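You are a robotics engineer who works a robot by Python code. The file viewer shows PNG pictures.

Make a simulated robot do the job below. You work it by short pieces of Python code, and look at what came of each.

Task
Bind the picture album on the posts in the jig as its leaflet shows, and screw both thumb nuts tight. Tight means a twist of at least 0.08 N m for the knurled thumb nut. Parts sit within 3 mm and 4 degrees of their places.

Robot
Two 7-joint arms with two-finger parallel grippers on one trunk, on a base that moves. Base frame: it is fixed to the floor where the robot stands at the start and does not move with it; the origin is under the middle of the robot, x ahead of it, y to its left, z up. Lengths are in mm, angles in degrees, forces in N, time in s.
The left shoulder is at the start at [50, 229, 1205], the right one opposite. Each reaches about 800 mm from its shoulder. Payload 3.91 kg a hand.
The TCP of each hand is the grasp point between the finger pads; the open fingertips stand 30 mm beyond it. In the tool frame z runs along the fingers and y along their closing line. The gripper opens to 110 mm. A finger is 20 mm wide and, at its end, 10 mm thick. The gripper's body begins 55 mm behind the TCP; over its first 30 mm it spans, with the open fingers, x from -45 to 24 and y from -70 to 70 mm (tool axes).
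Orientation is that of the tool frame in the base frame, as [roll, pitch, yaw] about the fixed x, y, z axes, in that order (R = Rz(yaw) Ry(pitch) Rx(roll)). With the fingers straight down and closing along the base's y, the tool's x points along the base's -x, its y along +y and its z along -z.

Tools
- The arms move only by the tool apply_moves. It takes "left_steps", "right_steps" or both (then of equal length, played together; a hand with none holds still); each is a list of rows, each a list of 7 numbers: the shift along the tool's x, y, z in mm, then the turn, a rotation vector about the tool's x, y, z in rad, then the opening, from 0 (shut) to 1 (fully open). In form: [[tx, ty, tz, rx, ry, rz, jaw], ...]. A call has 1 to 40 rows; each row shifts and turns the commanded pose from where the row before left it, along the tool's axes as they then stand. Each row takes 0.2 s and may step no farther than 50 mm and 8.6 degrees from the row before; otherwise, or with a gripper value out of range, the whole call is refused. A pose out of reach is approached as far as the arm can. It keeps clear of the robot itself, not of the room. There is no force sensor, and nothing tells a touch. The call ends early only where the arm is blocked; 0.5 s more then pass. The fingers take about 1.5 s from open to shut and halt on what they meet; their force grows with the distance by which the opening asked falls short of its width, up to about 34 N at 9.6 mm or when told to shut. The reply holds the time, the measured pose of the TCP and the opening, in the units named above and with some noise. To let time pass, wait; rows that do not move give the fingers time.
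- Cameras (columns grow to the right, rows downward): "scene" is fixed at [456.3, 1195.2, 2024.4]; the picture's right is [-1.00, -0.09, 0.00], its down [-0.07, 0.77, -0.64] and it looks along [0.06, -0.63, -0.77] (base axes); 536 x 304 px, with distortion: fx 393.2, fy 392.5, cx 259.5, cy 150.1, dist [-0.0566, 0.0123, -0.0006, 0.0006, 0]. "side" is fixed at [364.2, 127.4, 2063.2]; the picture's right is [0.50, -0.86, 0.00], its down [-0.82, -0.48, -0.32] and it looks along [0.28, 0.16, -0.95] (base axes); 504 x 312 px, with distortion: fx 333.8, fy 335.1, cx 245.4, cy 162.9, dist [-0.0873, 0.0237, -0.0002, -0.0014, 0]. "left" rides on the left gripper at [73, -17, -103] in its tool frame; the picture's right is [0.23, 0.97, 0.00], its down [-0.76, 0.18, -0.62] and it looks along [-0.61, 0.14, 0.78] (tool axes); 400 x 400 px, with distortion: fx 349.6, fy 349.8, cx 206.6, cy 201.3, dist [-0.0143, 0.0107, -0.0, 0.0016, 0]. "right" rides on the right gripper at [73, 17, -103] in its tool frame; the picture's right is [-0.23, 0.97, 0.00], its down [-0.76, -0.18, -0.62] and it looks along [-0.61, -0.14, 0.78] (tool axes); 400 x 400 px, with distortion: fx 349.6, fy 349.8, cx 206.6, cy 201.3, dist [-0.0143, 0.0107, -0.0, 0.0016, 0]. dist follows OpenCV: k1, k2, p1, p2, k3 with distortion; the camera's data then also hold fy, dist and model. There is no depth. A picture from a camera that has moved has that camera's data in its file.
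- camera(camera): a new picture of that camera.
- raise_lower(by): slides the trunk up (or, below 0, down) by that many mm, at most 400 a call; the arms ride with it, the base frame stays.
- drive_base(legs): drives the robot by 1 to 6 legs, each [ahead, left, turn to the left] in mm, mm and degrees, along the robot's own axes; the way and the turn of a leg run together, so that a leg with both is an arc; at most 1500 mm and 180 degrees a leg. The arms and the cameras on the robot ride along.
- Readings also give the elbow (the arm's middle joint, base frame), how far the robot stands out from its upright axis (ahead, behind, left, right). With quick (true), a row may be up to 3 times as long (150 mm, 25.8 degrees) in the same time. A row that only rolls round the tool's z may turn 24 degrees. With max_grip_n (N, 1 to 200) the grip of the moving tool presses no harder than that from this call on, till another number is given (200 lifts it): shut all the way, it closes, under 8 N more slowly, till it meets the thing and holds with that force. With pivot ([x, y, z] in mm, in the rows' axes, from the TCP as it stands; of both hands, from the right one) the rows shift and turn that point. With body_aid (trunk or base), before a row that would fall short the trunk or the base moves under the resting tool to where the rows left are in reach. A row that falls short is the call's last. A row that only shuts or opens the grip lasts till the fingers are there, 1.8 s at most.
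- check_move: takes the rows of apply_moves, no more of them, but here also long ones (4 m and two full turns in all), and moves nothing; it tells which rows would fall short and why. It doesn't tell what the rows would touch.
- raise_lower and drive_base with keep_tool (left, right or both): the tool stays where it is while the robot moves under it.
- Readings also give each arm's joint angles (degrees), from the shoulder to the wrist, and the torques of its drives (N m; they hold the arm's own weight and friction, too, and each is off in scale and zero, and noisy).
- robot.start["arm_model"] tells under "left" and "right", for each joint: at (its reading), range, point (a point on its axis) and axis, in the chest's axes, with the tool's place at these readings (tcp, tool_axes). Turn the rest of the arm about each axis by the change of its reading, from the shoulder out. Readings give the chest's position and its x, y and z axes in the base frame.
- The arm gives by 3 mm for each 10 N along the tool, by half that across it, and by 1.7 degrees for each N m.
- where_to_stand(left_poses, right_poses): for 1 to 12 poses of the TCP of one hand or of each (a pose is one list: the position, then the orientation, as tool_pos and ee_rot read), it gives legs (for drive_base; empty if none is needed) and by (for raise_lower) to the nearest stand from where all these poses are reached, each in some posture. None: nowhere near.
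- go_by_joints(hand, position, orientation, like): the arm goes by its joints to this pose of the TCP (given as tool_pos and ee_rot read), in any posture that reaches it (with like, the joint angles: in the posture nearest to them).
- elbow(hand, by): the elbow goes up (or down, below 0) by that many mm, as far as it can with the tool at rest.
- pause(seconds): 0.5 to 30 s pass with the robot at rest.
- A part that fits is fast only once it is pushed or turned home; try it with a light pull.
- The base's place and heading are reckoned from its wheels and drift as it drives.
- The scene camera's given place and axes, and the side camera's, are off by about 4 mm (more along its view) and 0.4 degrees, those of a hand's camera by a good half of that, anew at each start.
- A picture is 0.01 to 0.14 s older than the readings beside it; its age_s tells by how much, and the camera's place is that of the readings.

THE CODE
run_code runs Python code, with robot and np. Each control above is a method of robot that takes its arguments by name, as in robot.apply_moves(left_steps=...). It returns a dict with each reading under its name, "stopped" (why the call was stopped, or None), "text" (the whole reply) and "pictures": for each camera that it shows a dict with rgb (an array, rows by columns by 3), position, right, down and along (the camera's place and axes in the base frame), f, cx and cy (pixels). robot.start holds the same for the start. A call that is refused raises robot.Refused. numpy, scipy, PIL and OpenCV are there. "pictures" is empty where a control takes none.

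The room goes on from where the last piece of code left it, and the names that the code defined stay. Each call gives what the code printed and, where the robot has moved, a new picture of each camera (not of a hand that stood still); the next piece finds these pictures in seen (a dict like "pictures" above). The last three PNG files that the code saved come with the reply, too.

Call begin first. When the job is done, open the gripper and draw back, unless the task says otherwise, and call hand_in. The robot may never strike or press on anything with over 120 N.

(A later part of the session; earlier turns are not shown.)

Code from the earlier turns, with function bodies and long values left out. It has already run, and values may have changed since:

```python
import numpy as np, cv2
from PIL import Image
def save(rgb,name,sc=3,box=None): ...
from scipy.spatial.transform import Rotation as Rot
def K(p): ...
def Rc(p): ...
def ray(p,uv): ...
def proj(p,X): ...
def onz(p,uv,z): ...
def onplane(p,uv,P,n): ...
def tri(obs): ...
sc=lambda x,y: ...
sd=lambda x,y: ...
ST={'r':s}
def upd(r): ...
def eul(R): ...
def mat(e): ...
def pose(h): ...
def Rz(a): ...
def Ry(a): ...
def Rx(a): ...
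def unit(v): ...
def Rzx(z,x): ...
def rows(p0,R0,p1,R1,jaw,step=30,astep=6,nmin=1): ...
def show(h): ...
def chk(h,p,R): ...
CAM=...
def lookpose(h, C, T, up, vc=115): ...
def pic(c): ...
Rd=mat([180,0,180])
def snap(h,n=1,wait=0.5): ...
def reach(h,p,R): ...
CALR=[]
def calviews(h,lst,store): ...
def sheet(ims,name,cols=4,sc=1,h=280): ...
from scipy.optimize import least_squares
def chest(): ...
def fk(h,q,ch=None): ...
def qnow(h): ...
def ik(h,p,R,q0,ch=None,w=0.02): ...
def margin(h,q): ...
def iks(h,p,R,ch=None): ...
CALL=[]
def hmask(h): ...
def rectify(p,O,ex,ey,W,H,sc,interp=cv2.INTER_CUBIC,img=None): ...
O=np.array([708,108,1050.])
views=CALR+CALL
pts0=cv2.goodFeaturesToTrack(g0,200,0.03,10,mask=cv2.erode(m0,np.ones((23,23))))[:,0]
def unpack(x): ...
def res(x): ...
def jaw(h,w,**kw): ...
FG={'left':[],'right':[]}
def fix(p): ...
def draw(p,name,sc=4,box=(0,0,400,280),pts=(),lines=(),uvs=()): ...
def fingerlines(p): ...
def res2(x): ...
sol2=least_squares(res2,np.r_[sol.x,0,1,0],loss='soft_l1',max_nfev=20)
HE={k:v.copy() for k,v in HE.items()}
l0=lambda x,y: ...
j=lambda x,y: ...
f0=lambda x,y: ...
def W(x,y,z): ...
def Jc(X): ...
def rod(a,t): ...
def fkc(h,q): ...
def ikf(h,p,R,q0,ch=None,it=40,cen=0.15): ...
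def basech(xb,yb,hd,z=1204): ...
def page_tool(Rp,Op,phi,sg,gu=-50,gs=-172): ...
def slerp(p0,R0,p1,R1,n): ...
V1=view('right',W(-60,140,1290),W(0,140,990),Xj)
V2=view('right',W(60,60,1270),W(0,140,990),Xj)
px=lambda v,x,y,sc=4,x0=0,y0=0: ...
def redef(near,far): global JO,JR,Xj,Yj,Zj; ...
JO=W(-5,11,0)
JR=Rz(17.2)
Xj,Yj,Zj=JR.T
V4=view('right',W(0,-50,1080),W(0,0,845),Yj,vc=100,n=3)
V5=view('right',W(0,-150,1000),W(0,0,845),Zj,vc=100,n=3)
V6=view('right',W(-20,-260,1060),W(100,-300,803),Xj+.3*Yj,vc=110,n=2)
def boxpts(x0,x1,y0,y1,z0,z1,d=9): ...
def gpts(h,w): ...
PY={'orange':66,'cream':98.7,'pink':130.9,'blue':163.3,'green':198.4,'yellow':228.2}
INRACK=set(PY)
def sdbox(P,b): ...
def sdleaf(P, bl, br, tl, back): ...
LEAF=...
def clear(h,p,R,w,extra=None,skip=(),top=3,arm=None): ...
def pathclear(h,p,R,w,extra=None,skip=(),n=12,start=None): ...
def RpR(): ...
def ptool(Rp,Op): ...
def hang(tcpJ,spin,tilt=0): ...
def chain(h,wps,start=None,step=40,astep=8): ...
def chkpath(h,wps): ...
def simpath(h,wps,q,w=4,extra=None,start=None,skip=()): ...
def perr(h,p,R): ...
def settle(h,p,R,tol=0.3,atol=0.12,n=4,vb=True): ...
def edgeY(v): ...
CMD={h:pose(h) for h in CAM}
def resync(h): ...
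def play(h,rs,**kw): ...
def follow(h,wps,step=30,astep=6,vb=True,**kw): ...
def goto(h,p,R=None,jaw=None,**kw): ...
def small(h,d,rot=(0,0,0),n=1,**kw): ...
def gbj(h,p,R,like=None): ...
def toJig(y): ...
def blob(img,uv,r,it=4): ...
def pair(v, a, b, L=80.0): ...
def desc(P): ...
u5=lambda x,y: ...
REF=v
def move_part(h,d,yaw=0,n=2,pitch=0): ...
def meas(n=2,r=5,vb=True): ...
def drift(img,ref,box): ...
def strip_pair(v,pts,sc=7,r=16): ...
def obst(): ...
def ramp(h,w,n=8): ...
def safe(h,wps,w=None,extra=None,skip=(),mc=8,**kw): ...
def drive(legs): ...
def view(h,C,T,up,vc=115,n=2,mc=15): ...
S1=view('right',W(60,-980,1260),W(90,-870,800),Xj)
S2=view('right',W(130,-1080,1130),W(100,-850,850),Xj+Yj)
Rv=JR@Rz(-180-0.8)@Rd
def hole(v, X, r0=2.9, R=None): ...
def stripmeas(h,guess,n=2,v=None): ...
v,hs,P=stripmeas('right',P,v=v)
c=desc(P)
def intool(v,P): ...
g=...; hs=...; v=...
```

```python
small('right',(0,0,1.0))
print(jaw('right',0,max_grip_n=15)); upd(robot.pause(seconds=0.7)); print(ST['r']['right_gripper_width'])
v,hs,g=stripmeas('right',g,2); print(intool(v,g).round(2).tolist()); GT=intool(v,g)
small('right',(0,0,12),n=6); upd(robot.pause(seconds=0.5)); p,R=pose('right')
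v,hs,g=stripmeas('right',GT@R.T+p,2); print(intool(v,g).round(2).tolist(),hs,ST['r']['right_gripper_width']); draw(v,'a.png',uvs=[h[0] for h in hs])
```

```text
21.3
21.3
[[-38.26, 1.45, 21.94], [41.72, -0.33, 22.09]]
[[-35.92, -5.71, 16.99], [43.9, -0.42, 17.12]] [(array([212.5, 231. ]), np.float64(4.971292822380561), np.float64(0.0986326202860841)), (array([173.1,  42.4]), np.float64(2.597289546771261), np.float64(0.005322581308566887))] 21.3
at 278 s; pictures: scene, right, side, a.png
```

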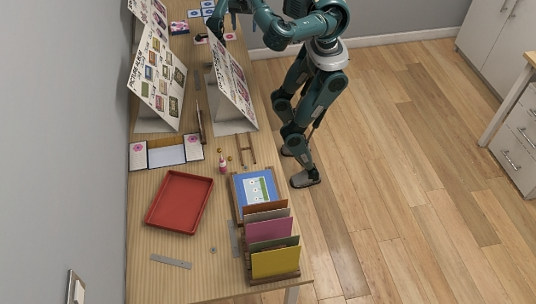

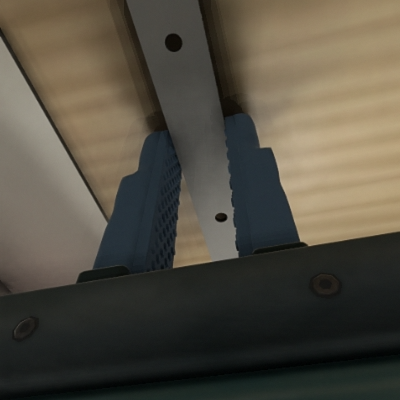

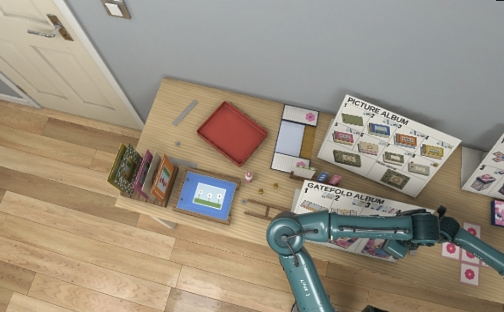

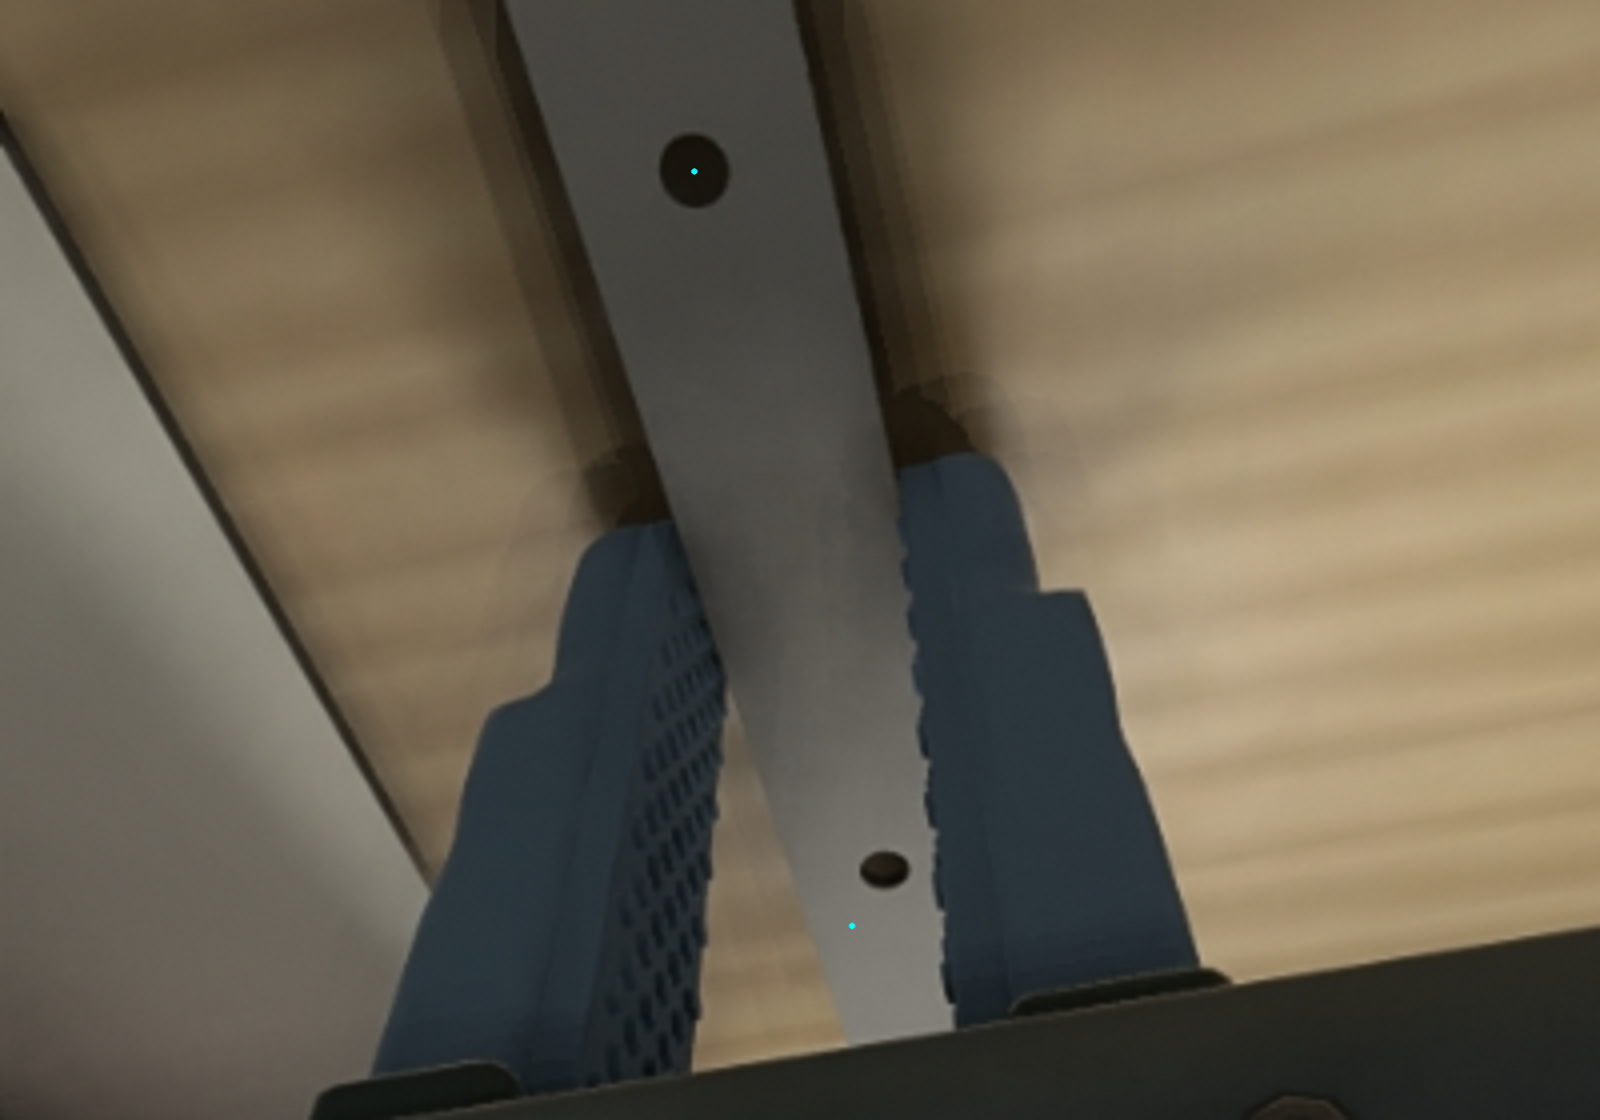

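```python
def nofinger(v):
    im=np.asarray(v['rgb'],np.float32).copy(); m=((im[...,2]-im[...,0])>0.22*im[...,2]).astype(np.uint8); m=cv2.dilate(m,np.ones((5,5),np.uint8))
    q=dict(v); k=(1-m).astype(np.float32); fill=cv2.GaussianBlur(im*k[...,None],(0,0),2.5)/(cv2.GaussianBlur(k,(0,0),2.5)[...,None]+1e-6)
    im[m>0]=fill[m>0]; q['rgb']=im; return q
def heldholes(h,v=None,g0=((-40,0,28.3),(40,0,28.3))):
    if v is None: v=fix(snap(h,3))
    g=np.array(g0,float)@v['tR'].T+v['tp']
    if (g[1]-g[0])@Xj<0 and 0: g=g[::-1]
    _,hs,P=stripmeas(h,g,v=nofinger(v)); return v,hs,intool(v,P)
v,hs,GT=heldholes('right',v); print(GT.round(2).tolist(),hs)
def strippts(GT): return boxpts(-73,73,-11,11,28,30.5,8)+[GT.mean(0)[0],0,0]
safe('right',[(W(44,-940,880),Rv),(W(20,-1000,1050),Rv),(W(-10,-1000,1160),Rv)],w=22,extra=strippts(GT),mc=4,step=20)
v,hs,GT2=heldholes('right'); print(GT2.round(2).tolist(),hs); draw(v,'a.png',3,(100,0,320,280),uvs=[h[0] for h in hs])
```

```text
[[-38.65, -2.08, 28.54], [41.35, -1.99, 28.67]] [(array([220.7, 217.1]), np.float64(2.861916675711635), np.float64(0.017947084628465726)), (array([173.1,  42.4]), np.float64(2.9049306268535284), np.float64(0.008182454871529243))]
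right J [  -11.2 -1000.9  1161.5] err [-1.2 -0.9  1.5] ang [0.1, -0.1, 0.1] w 21.3 q [105.  52. -82. 110. -74. 105.  62.]
[[-38.36, -1.72, 27.47], [41.64, -1.51, 27.61]] [(array([220.5, 218. ]), np.float64(2.428177380982978), np.float64(0.1059691754887111)), (array([173.1,  42.5]), np.float64(2.971259195500661), np.float64(0.02283649133542509))]
at 283 s; pictures: scene, right, side, a.png
```

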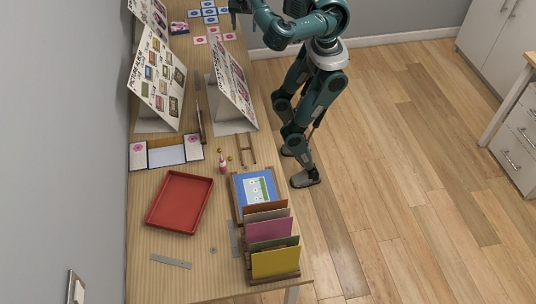

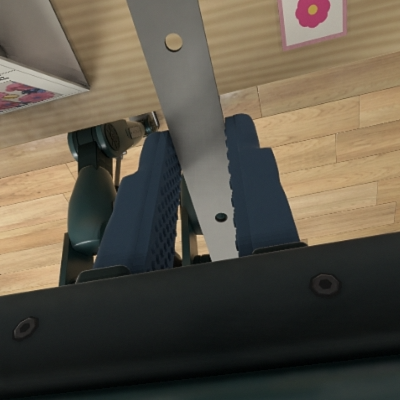

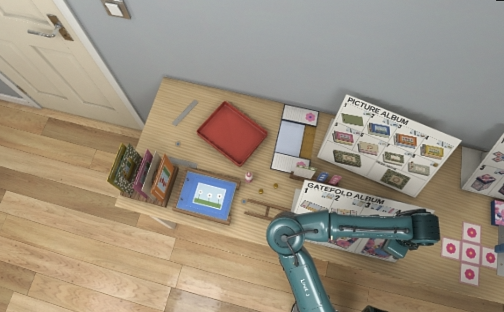

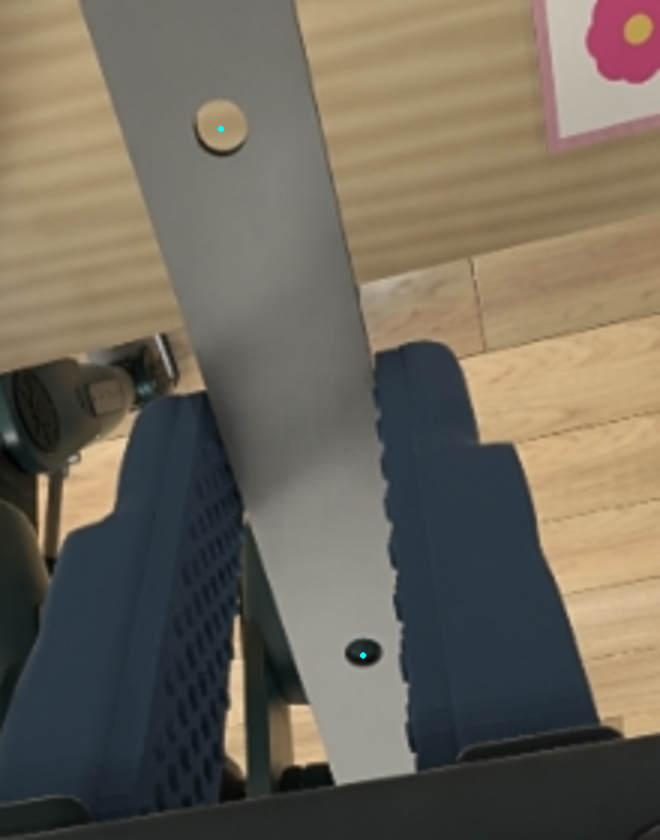

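```python
np.set_printoptions(precision=2)
for h,L in (('right',CALR+FG['right']+[V1,V2,V4,V5,V6,S1,S2,v]),('left',CALL+FG['left']+[REF])):
    D=[]
    for q in L:
        pos,R=q['raw'] if 'raw' in q else (q['position'],Rc(q))
        D.append(np.r_[q['tR'].T@(pos-q['tp']),np.degrees(Rot.from_matrix(CAM[h][1].T@q['tR'].T@R).as_rotvec())])
    D=np.array(D); print(h,D.mean(0),D.std(0)); print(D[-9:])
```

```text
right [  73.15   17.12 -102.74    0.18   -0.07   -0.03] [0.78 0.89 0.81 0.09 0.09 0.08]
[[  73.18   17.66 -102.56    0.2    -0.14    0.03]
 [  72.42   16.74 -104.48    0.14   -0.18    0.09]
 [  73.06   16.41 -101.75    0.03    0.06   -0.11]
 [  74.4    15.52 -101.59    0.02    0.09    0.01]
 [  72.78   16.81 -103.68    0.19   -0.12   -0.13]
 [  72.91   16.44 -104.01    0.15   -0.13    0.  ]
 [  71.86   16.55 -102.08    0.21   -0.08   -0.12]
 [  72.17   17.83 -102.29    0.07    0.02   -0.04]
 [  73.27   15.64 -102.      0.2     0.03    0.04]]
left [  72.6   -16.55 -102.58   -0.03   -0.1     0.04] [1.07 0.96 0.75 0.1  0.07 0.08]
[[  74.08  -18.67 -101.86   -0.09   -0.09    0.07]
 [  72.51  -16.49 -102.08   -0.08   -0.14    0.02]
 [  73.02  -16.8  -101.7     0.02   -0.05    0.01]
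 [  72.8   -17.49 -102.44   -0.07   -0.08    0.06]
 [  70.11  -17.04 -100.95   -0.17   -0.02    0.07]
 [  73.02  -15.51 -103.07   -0.01   -0.11   -0.03]
 [  73.02  -15.51 -103.07   -0.     -0.11   -0.02]
 [  73.02  -15.51 -103.07   -0.     -0.11   -0.02]
 [  73.69  -15.84 -103.49    0.1     0.07    0.27]]
at 283 s; pictures: none, as the robot has not moved
```

```python
NOM={}
for h,L in (('right',CALR+FG['right']+[V1,V2,V4,V5,V6,S1,S2,v]),('left',CALL+FG['left']+[REF])):
    Rs=[q['tR'].T@(q['raw'][1] if 'raw' in q else Rc(q)) for q in L]; NOM[h]=(CAM[h][0],Rot.from_matrix(Rs).mean().as_matrix())
def fuse(p):
    h=p['hand']; pos,R=p['raw'] if 'raw' in p else (np.array(p['position'],float),Rc(p)); tp,tR=p.get('rawt',(p['tp'],p['tR']))
    R2=R@NOM[h][1].T; Rm=Rot.from_matrix([R2,tR]).mean().as_matrix(); pm=(tp+pos-Rm@NOM[h][0])/2
    return (pos,R),(tp,tR),pm,Rm
def fix(p):
    q=dict(p); h=p['hand']; q['raw'],q['rawt'],q['tp'],q['tR']=fuse(p)
    R=q['tR']@NOM[h][1]; q['position']=q['tp']+q['tR']@NOM[h][0]+R@HE[h][:3]
    q['right'],q['down'],q['along']=(R@Rot.from_rotvec(np.radians(HE[h][3:])).as_matrix()).T; return q
HE0={k:x.copy() for k,x in HE.items()}
F=[fuse(q) for q in views]; Cp=np.array([f[2]+f[3]@NOM[q['hand']][0] for f,q in zip(F,views)]); CR=np.array([f[3]@NOM[q['hand']][1] for f,q in zip(F,views)])
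pts0_=pts0; _O=O
O=np.array([708,108,1050.])
sol3=least_squares(res2,sol2.x,loss='soft_l1',max_nfev=20); res2(sol3.x); HE={k:x.copy() for k,x in HE.items()}
print(HE,sol3.x[-3:],unpack(sol3.x[:-3])[2].std(0),np.abs(sol3.fun[-41:]*.5).mean())
v=fix(v); g=pair(v,(220.7,217.1),(173.1,42.4)); GT=intool(v,g); print(GT)
drive([[0,930,0]])
```

```text
{'right': array([ 1.04, -0.34,  6.51,  0.25,  0.34,  0.19]), 'left': array([ 2.3 , -0.75, -4.96, -0.17,  0.16,  0.13])} [-0.37  0.95 -0.14] [0.31 0.36 0.22 0.04 0.04 0.05] 0.3066357362769122
[[-38.67  -0.12  27.91]
 [ 41.33  -0.06  28.04]]
base [-405.61  157.1  1209.4 ] heading -1.2 None
at 292 s; pictures: scene, right, left, side
```

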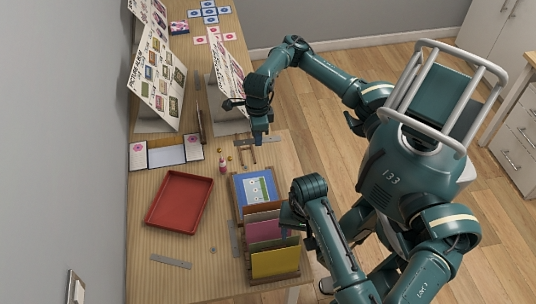

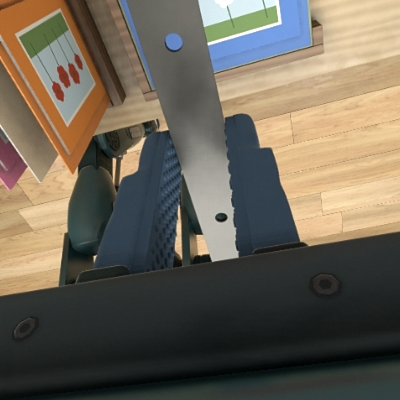

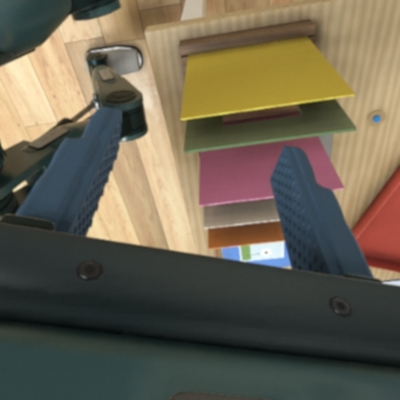

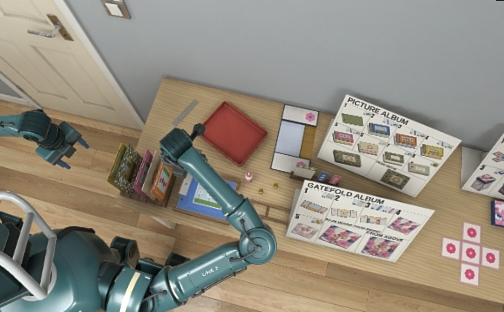

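```python
np.set_printoptions(precision=1)
Rv=JR@Rz(-180)@Rd
safe('right',[(W(0,-55,1050),Rv),(W(0,-55,905),Rv)],w=22,extra=strippts(GT),mc=15,step=20)
v=fix(snap('right',2)); draw(v,'a.png',pts=[W(-40,0,851),W(40,0,851)])
```

```text
right J [ -0.4 -53.9 904.5] err [-0.4  1.1 -0.5] ang [0.0, 0.2, -0.2] w 21.3 q [  78.   50.  -97.  111. -104.   78.   62.]
at 296 s; pictures: scene, right, side, a.png
```

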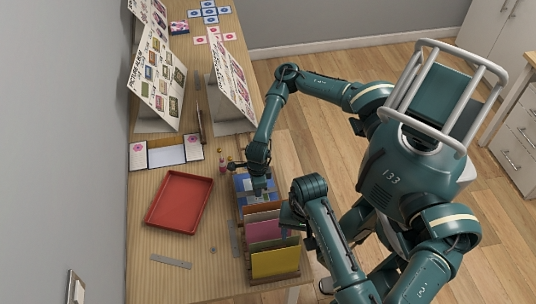

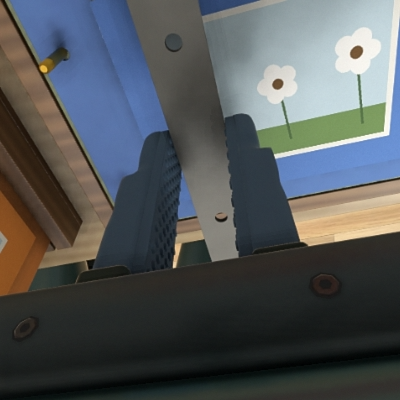

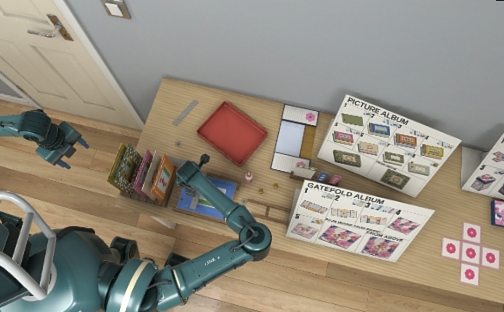

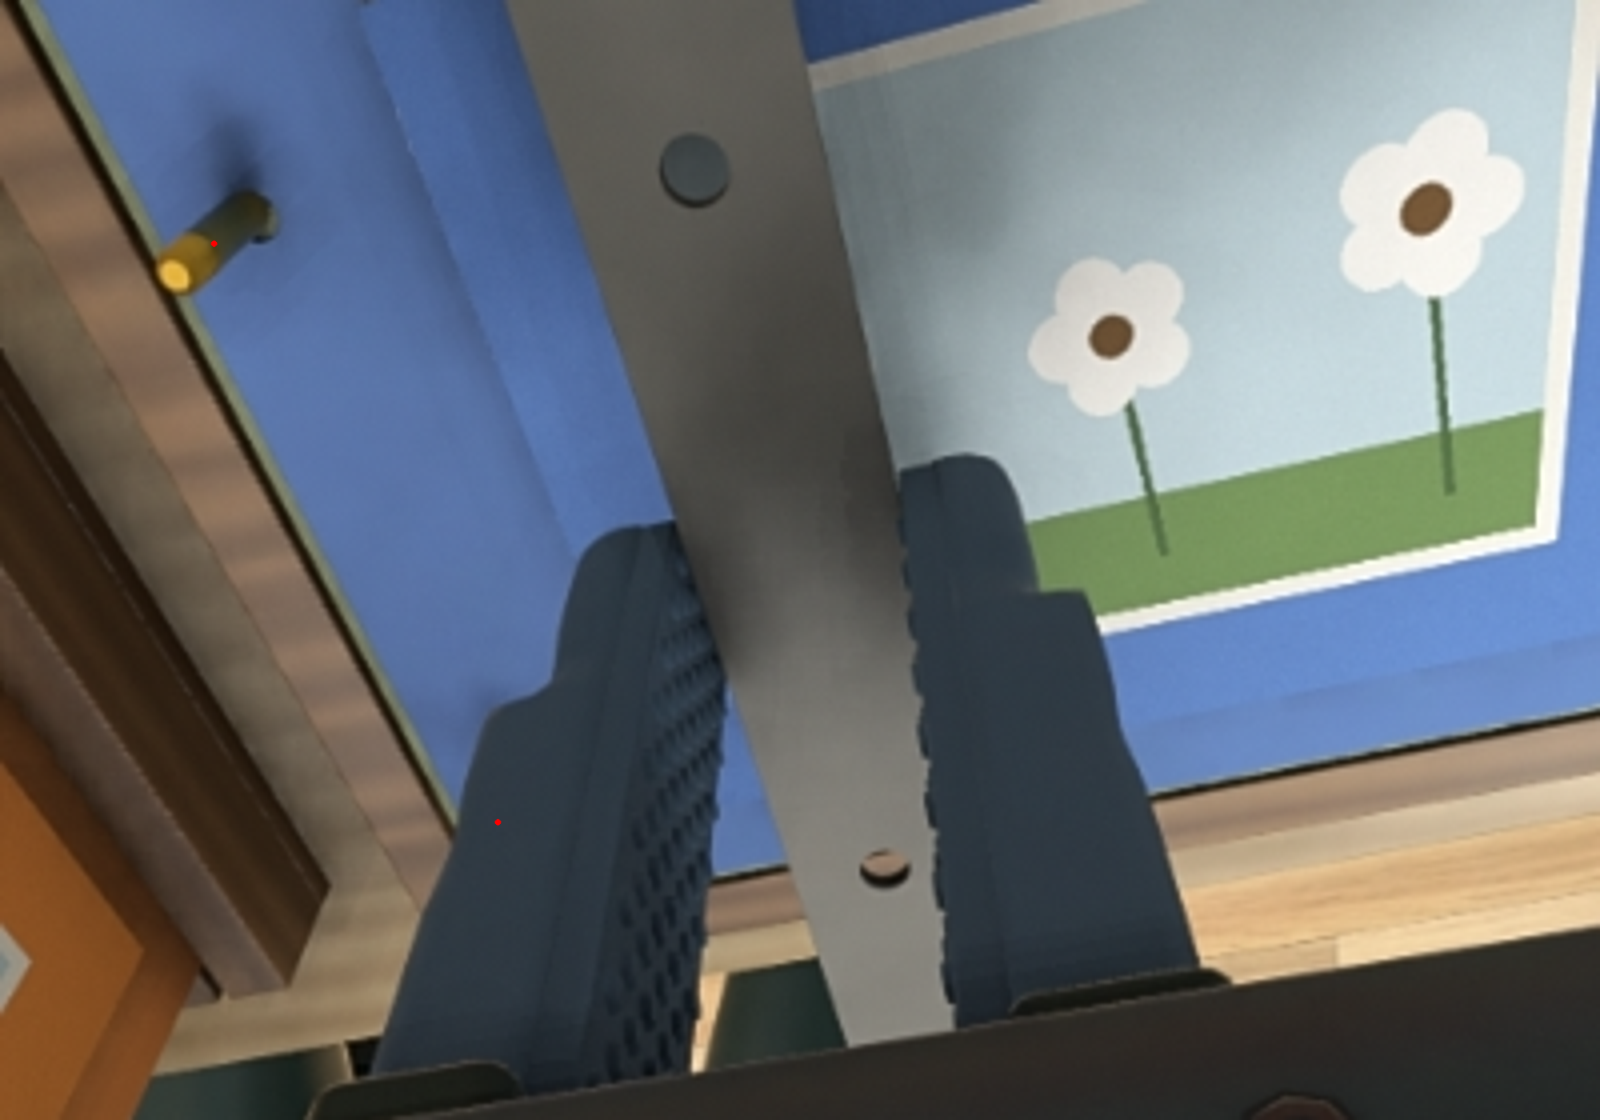

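```python
def tipcrops(vs,guess,name,r=14,sc=14,mark=None):
    rowsi=[]; info=[]
    for k,v in enumerate(vs):
        U=proj(v,guess); row=[]
        for i,uv in enumerate(U):
            x,y=int(round(uv[0])),int(round(uv[1])); row.append(draw(v,None,sc,(x-r,y-r,x+r,y+r),uvs=[mark[k][i]] if mark else [])); info.append((x-r,y-r))
        rowsi.append(np.hstack(row))
    Image.fromarray(np.vstack(rowsi)).save(name); return info
def tipfind(v,X,rad=1.45):
    # flat top of a post: brightest yellow disc near X
    sc=8;N=112; X=np.array(X,float); O=X-Xj*N/2/sc-Yj*N/2/sc
    im=rectify(v,O,Xj,Yj,N,N,sc,img=np.asarray(v['rgb'],np.float32)); y=im[...,0]+0.3*im[...,1]-0.35*im[...,2]
    d=np.hypot(*np.mgrid[-24:25,-24:25])/sc; k=(d<rad)/(d<rad).sum()-0.8*((d>rad+.2)&(d<rad+1))/((d>rad+.2)&(d<rad+1)).sum()
    m=cv2.filter2D(y,-1,k.astype(np.float32)); m[np.hypot(*np.mgrid[-56:56,-56:56])>4*sc]=-1e3; j,i=np.unravel_index(m.argmax(),m.shape)
    return proj(v,O+Xj*i/sc+Yj*j/sc)[0]
f0=onz(*px(v,175,273),851); print(Jc(f0)); g=np.array([f0-80*Xj,f0])
vs=[]
for xy in [(-12,-66),(-20,-48)]:
    goto('right',W(*xy,903)); vs.append(fix(snap('right',2)))
mk=[[tipfind(x,X) for X in g] for x in vs]
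for x,m in zip(vs,mk): print(desc(pair(x,*m)),Jc(onz(x,m[0],851)),Jc(onz(x,m[1],851)))
tipcrops(vs,g,'a.png',mark=mk)
```

```text
[ 38.2   5.5 851. ]
right J [-12.6 -66.1 902.3] err [-0.6 -0.1 -0.7] ang [-0.0, -0.1, -0.2] w 21.3 q [  77.   53.  -97.  114. -104.   77.   62.]
right J [-20.  -46.2 902.8] err [ 0.   1.8 -0.2] ang [-0.1, 0.0, -0.2] w 21.3 q [  77.   51.  -97.  115. -105.   78.   66.]
[ -1.8   5.3 850.3   0.3] [-41.3   4.7 851. ] [ 38.3   5.1 851. ]
[ -1.    5.1 851.5   0.4] [-41.3   5.1 851. ] [ 38.9   5.6 851. ]
at 298 s; pictures: scene, right, side, a.png
```

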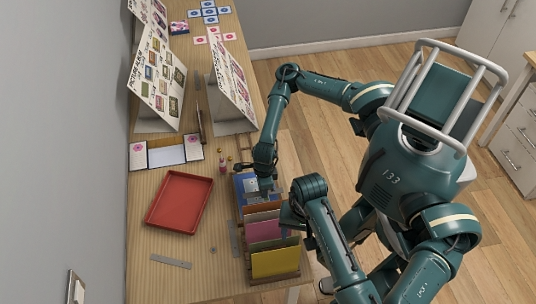

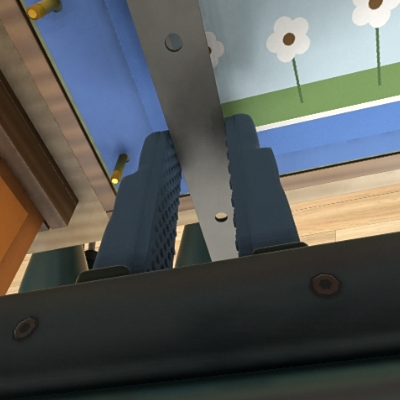

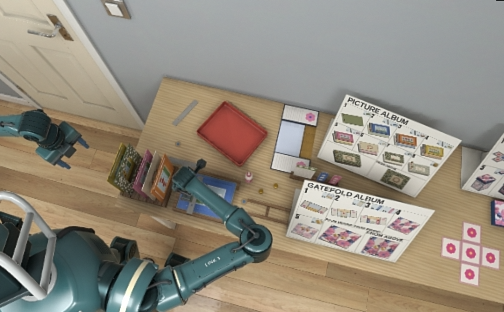

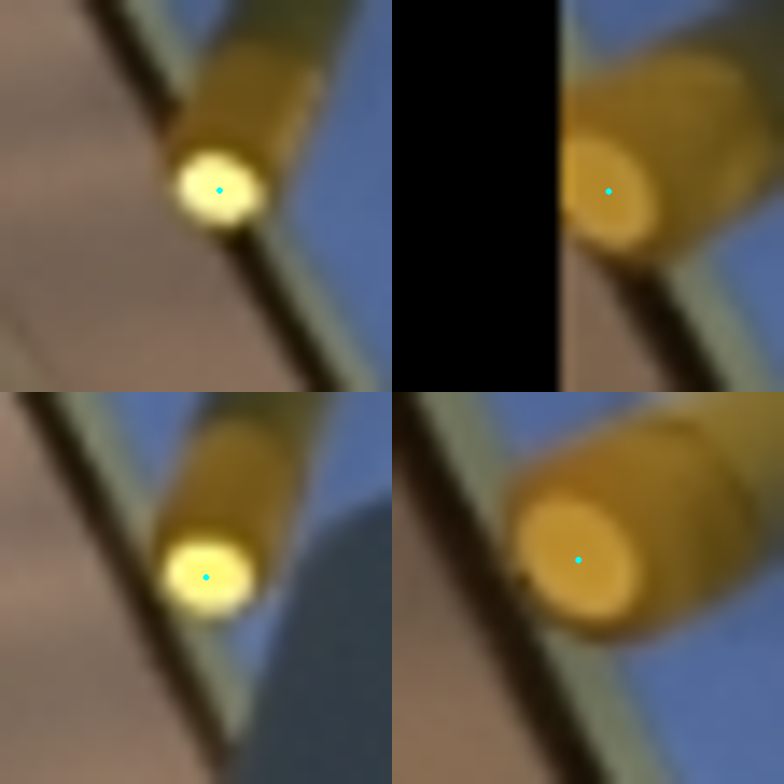

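```python
def shiftJ(c):
    global JO,JR,Xj,Yj,Zj
    JO=W(c[0],c[1],0); JR=JR@Rz(c[3]); Xj,Yj,Zj=JR.T
shiftJ([-1.4,5.2,0,0.35])
def strip_pose(GT,z,flip=False):
    d=GT[1]-GT[0]; R=JR@Rz(-180+(180 if flip else 0))@Rd@Rz(-np.degrees(np.arctan2(d[1],d[0]))); m=GT.mean(0)
    return W(0,0,z)-R@m,R
p,R=strip_pose(GT,859); print(clear('right',p,R,22))
safe('right',[(p+[0,0,10],R)],w=22,extra=strippts(GT),mc=3,step=8)
follow('right',[(p,R)],step=3)
def holeview(h,GT,n=2):
    v=fix(snap(h,n)); P=GT@v['tR'].T+v['tp']; U=proj(v,P)
    print('holes by readings',desc(P).round(2).tolist())
    T=proj(v,[W(-40,0,851),W(40,0,851)])
    return v,np.hstack([draw(v,None,12,(int(u[0])-16,int(u[1])-16,int(u[0])+16,int(u[1])+16),uvs=[u],pts=[X-[0,0,X[2]-851]]) for u,X in zip(U,P)])
v,im=holeview('right',GT); Image.fromarray(im).save('a.png')
```

```text
[(5.1, 'body', 'orange'), (24.2, 'wrist', 'orange'), (26.0, 'finger', 'stack')]
right J [ -0.9   0.5 896.7] err [ 0.4  0.6 -0.3] ang [-0.1, 0.2, -0.09] w 21.3 q [  76.   40.  -96.  109. -105.   79.   69.]
right J [ -0.4  -0.7 886.1] err [ 0.9 -0.6 -0.9] ang [0.0, 0.2, -0.09] w 21.3 q [  75.   40.  -97.  108. -106.   78.   69.]
holes by readings [0.53, -0.42, 858.61, -0.08]
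at 301 s; pictures: scene, right, side, a.png
```

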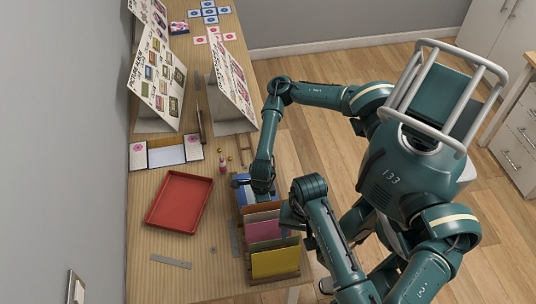

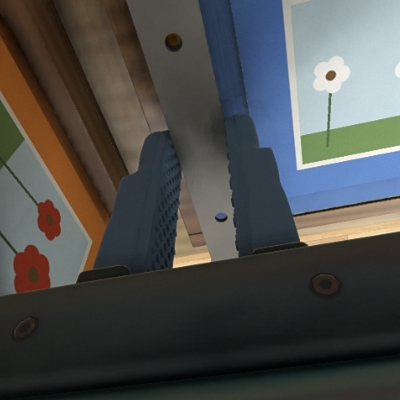

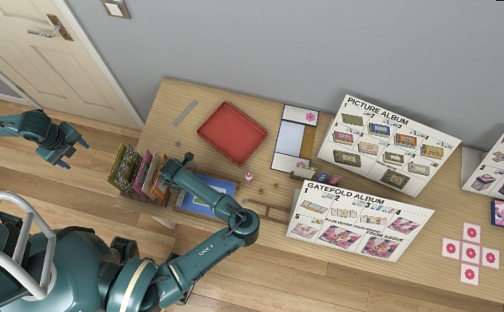

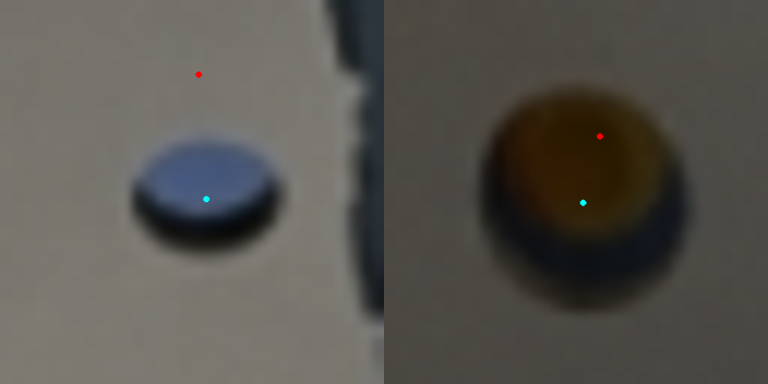

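```python
ims=[]
for k,d in enumerate([(-.3,.3,-3),(0,0,-2),(0,0,-2),(0,0,-2),(0,0,-2)]):
    small('right',d,n=2); v,im=holeview('right',GT,1); ims.append(np.vstack(np.hsplit(im,2))); print(ST['r']['right_joint torques'])
save(np.hstack(ims),'a.png',0.8)
```

```text
holes by readings [-0.13, 0.88, 856.34, -0.04]
[12.95, 0.5, 6.63, 1.59, -0.07, 0.02, 0.05]
holes by readings [0.11, 0.76, 853.26, -0.11]
[12.91, 0.34, 5.94, 1.48, 0.01, 0.02, 0.05]
holes by readings [-0.65, 1.43, 851.17, -0.06]
[12.53, 0.16, 6.42, 1.82, 0.02, -0.07, 0.03]
holes by readings [-0.5, 0.57, 849.55, -0.08]
[13.25, 0.18, 6.07, 1.81, -0.06, 0.03, 0.03]
holes by readings [0.77, 0.67, 848.12, -0.1]
[13.15, 0.88, 6.26, 1.41, -0.03, 0.05, 0.05]
at 307 s; pictures: scene, right, side, a.png
```

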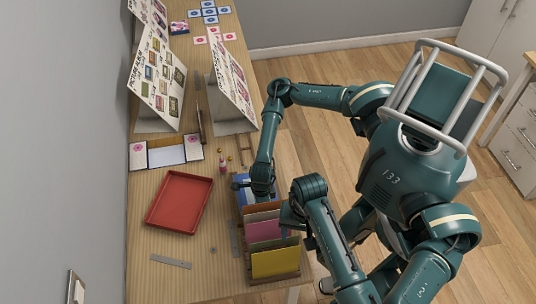

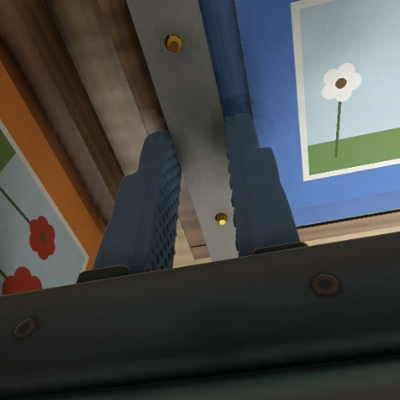

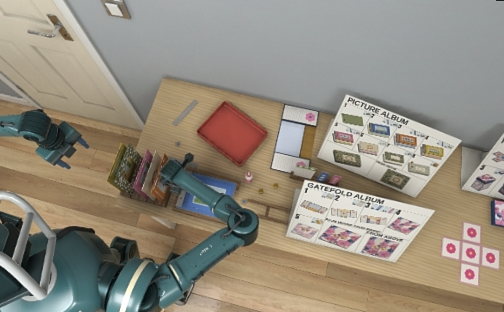

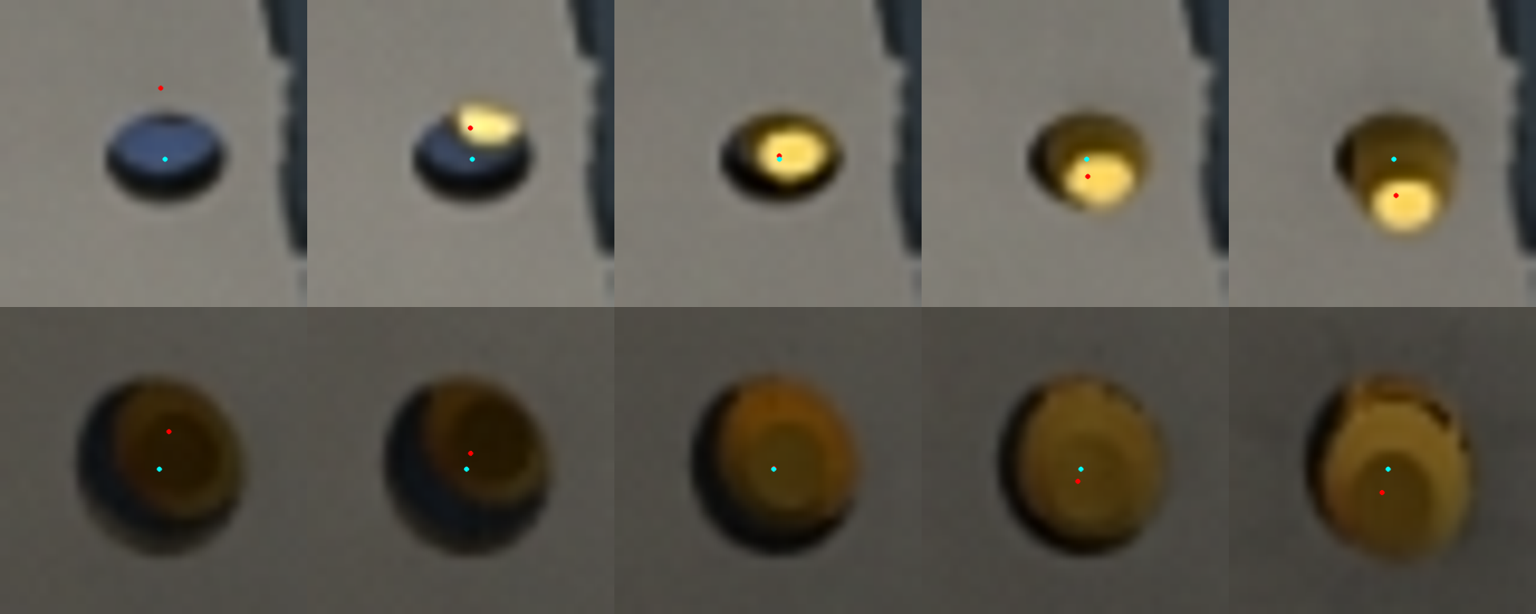

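```python
small('right',(0,-.4,-7),n=5); v,im1=holeview('right',GT,1); print(ST['r']['right_joint torques'])
small('right',(0,0,-7),n=5); v,im2=holeview('right',GT,1); print(ST['r']['right_joint torques'])
print(jaw('right',30,max_grip_n=200)); v1=snap('right',1)
small('right',(0,-1,30),n=5); safe('right',[(W(-10,-45,930),CMD['right'][1])],mc=3); jaw('right',90)
v2=fix(snap('right',2))
Image.fromarray(np.vstack([im1,im2])).save('a.png'); draw(v2,'b.png')
```

```text
holes by readings [-0.4, 0.11, 841.1, -0.12]
[13.09, 0.41, 6.12, 1.26, -0.04, -0.01, 0.04]
holes by readings [-0.36, 1.39, 833.75, -0.07]
[13.05, 0.61, 6.54, 1.34, -0.03, 0.02, 0.08]
30.1
right J [ -9.3 -45.5 927.2] err [ 0.7 -0.5 -2.8] ang [0.0, 0.1, -0.09] w 30.1 q [  78.   50.  -94.  114. -102.   82.   65.]
at 316 s; pictures: scene, right, side, a.png, b.png
```

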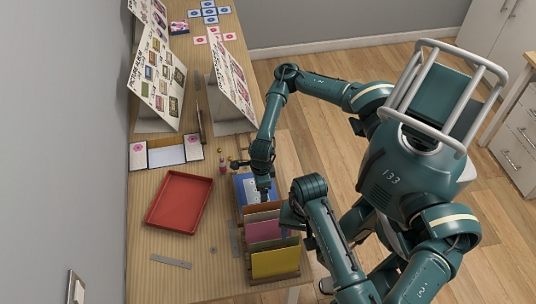

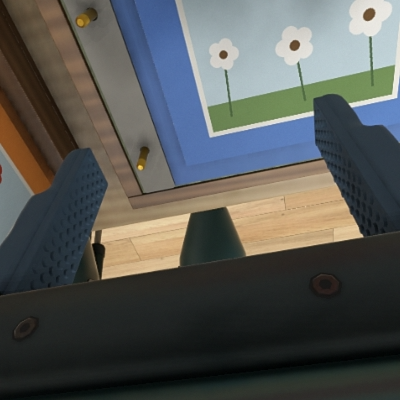

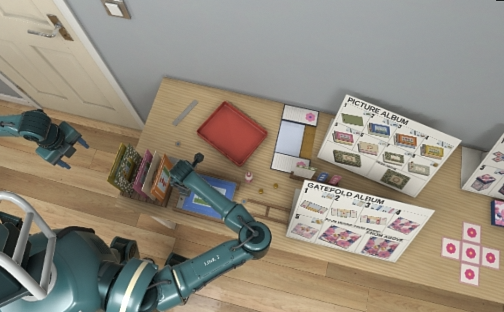

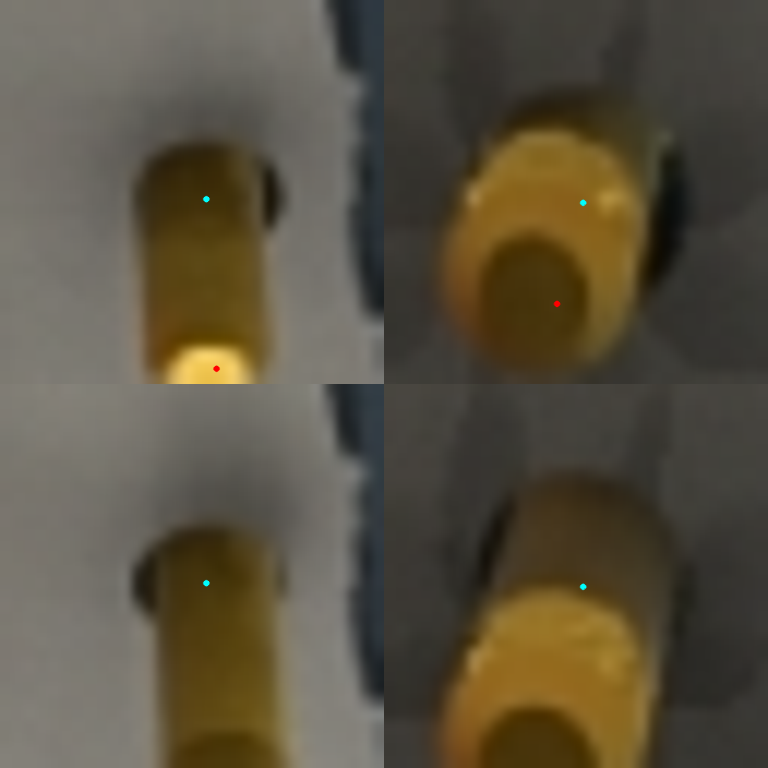

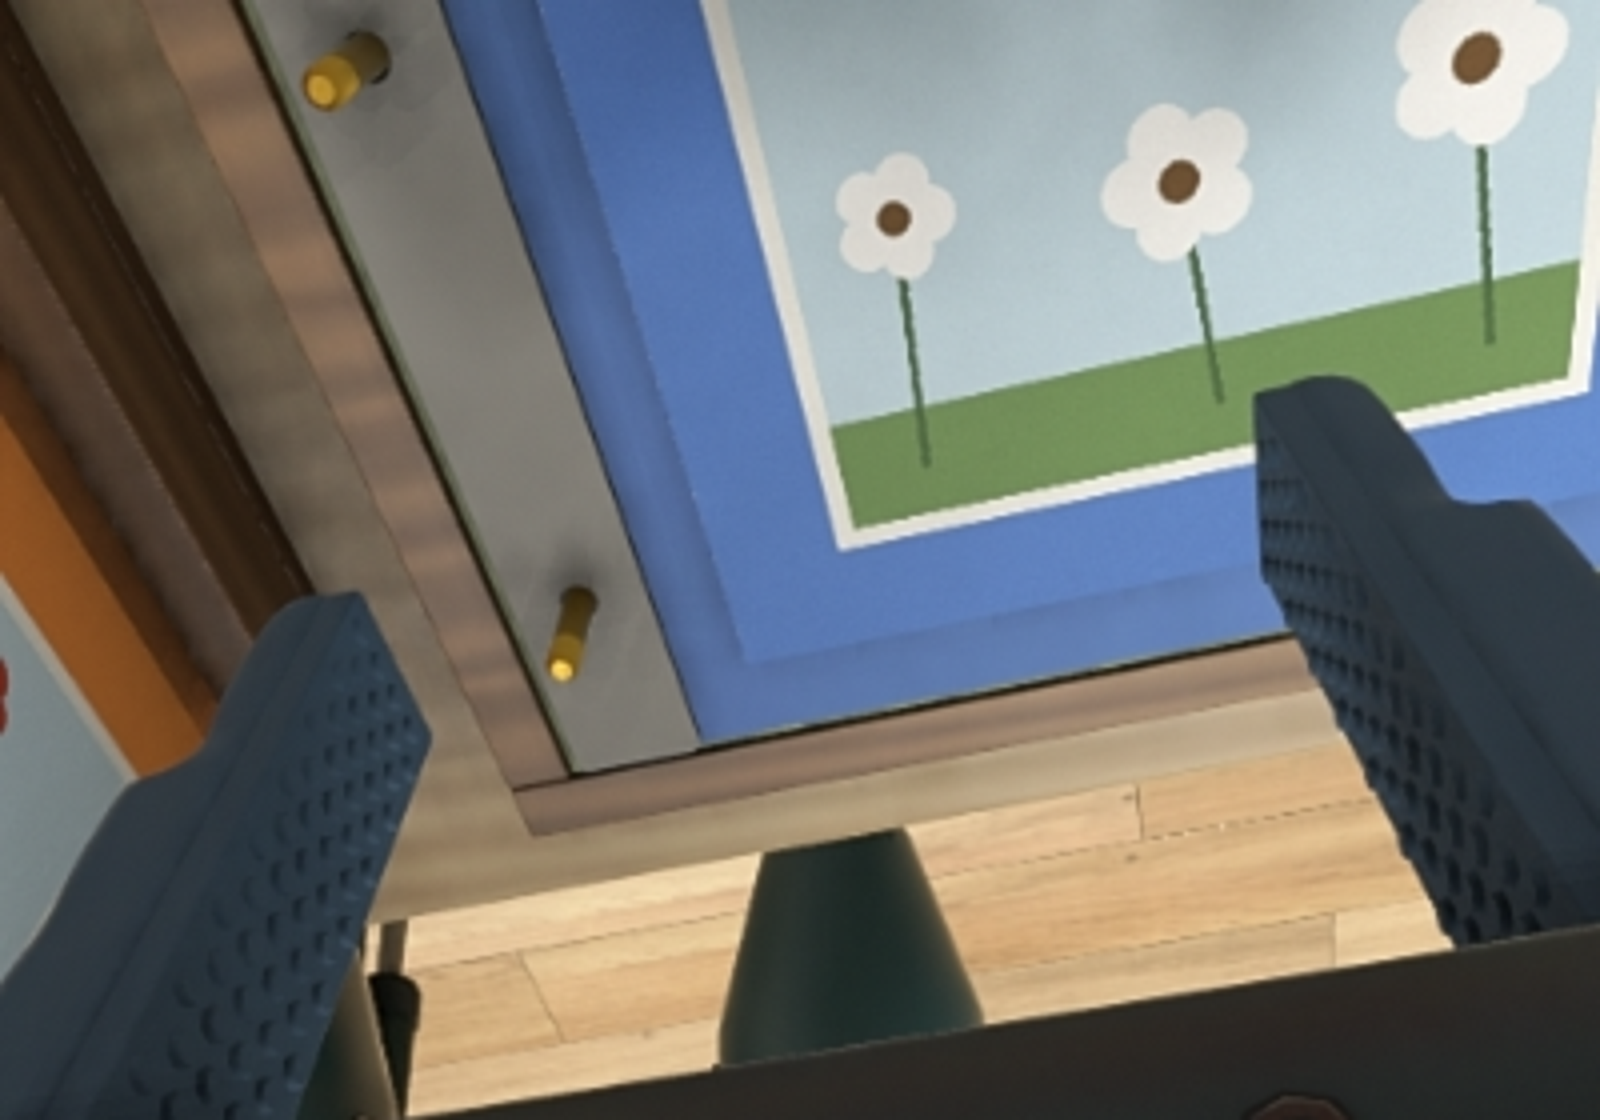

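```python
def over_page(n):
    y=PY[n]; p,R=CMD['right']
    jaw('right',40)
    safe('right',[(np.r_[p[:2],max(p[2],1080)],R),hang((10,-60,1130),-135),hang((10,-50,1140),-90),hang((20,(y-50)/2,1130),-45),hang((45,y,1100),0),hang((45,y-1.5,1060),0)],mc=10)
    v=fix(snap('right',2)); zt={k:1003 if k=='green' else 998 for k in PY}
    draw(v,'a.png',lines=[[W(-73,PY[k],zt[k]),W(73,PY[k],zt[k])] for k in INRACK]); return v
v=over_page('orange')
```

```text
right J [  45.1   62.9 1058.6] err [ 0.1 -1.6 -1.4] ang [-0.09, 0.1, -0.11] w 40.2 q [  98.   19.  -98.   76.  -61.  102. -124.]
at 326 s; pictures: scene, right, side, a.png
```

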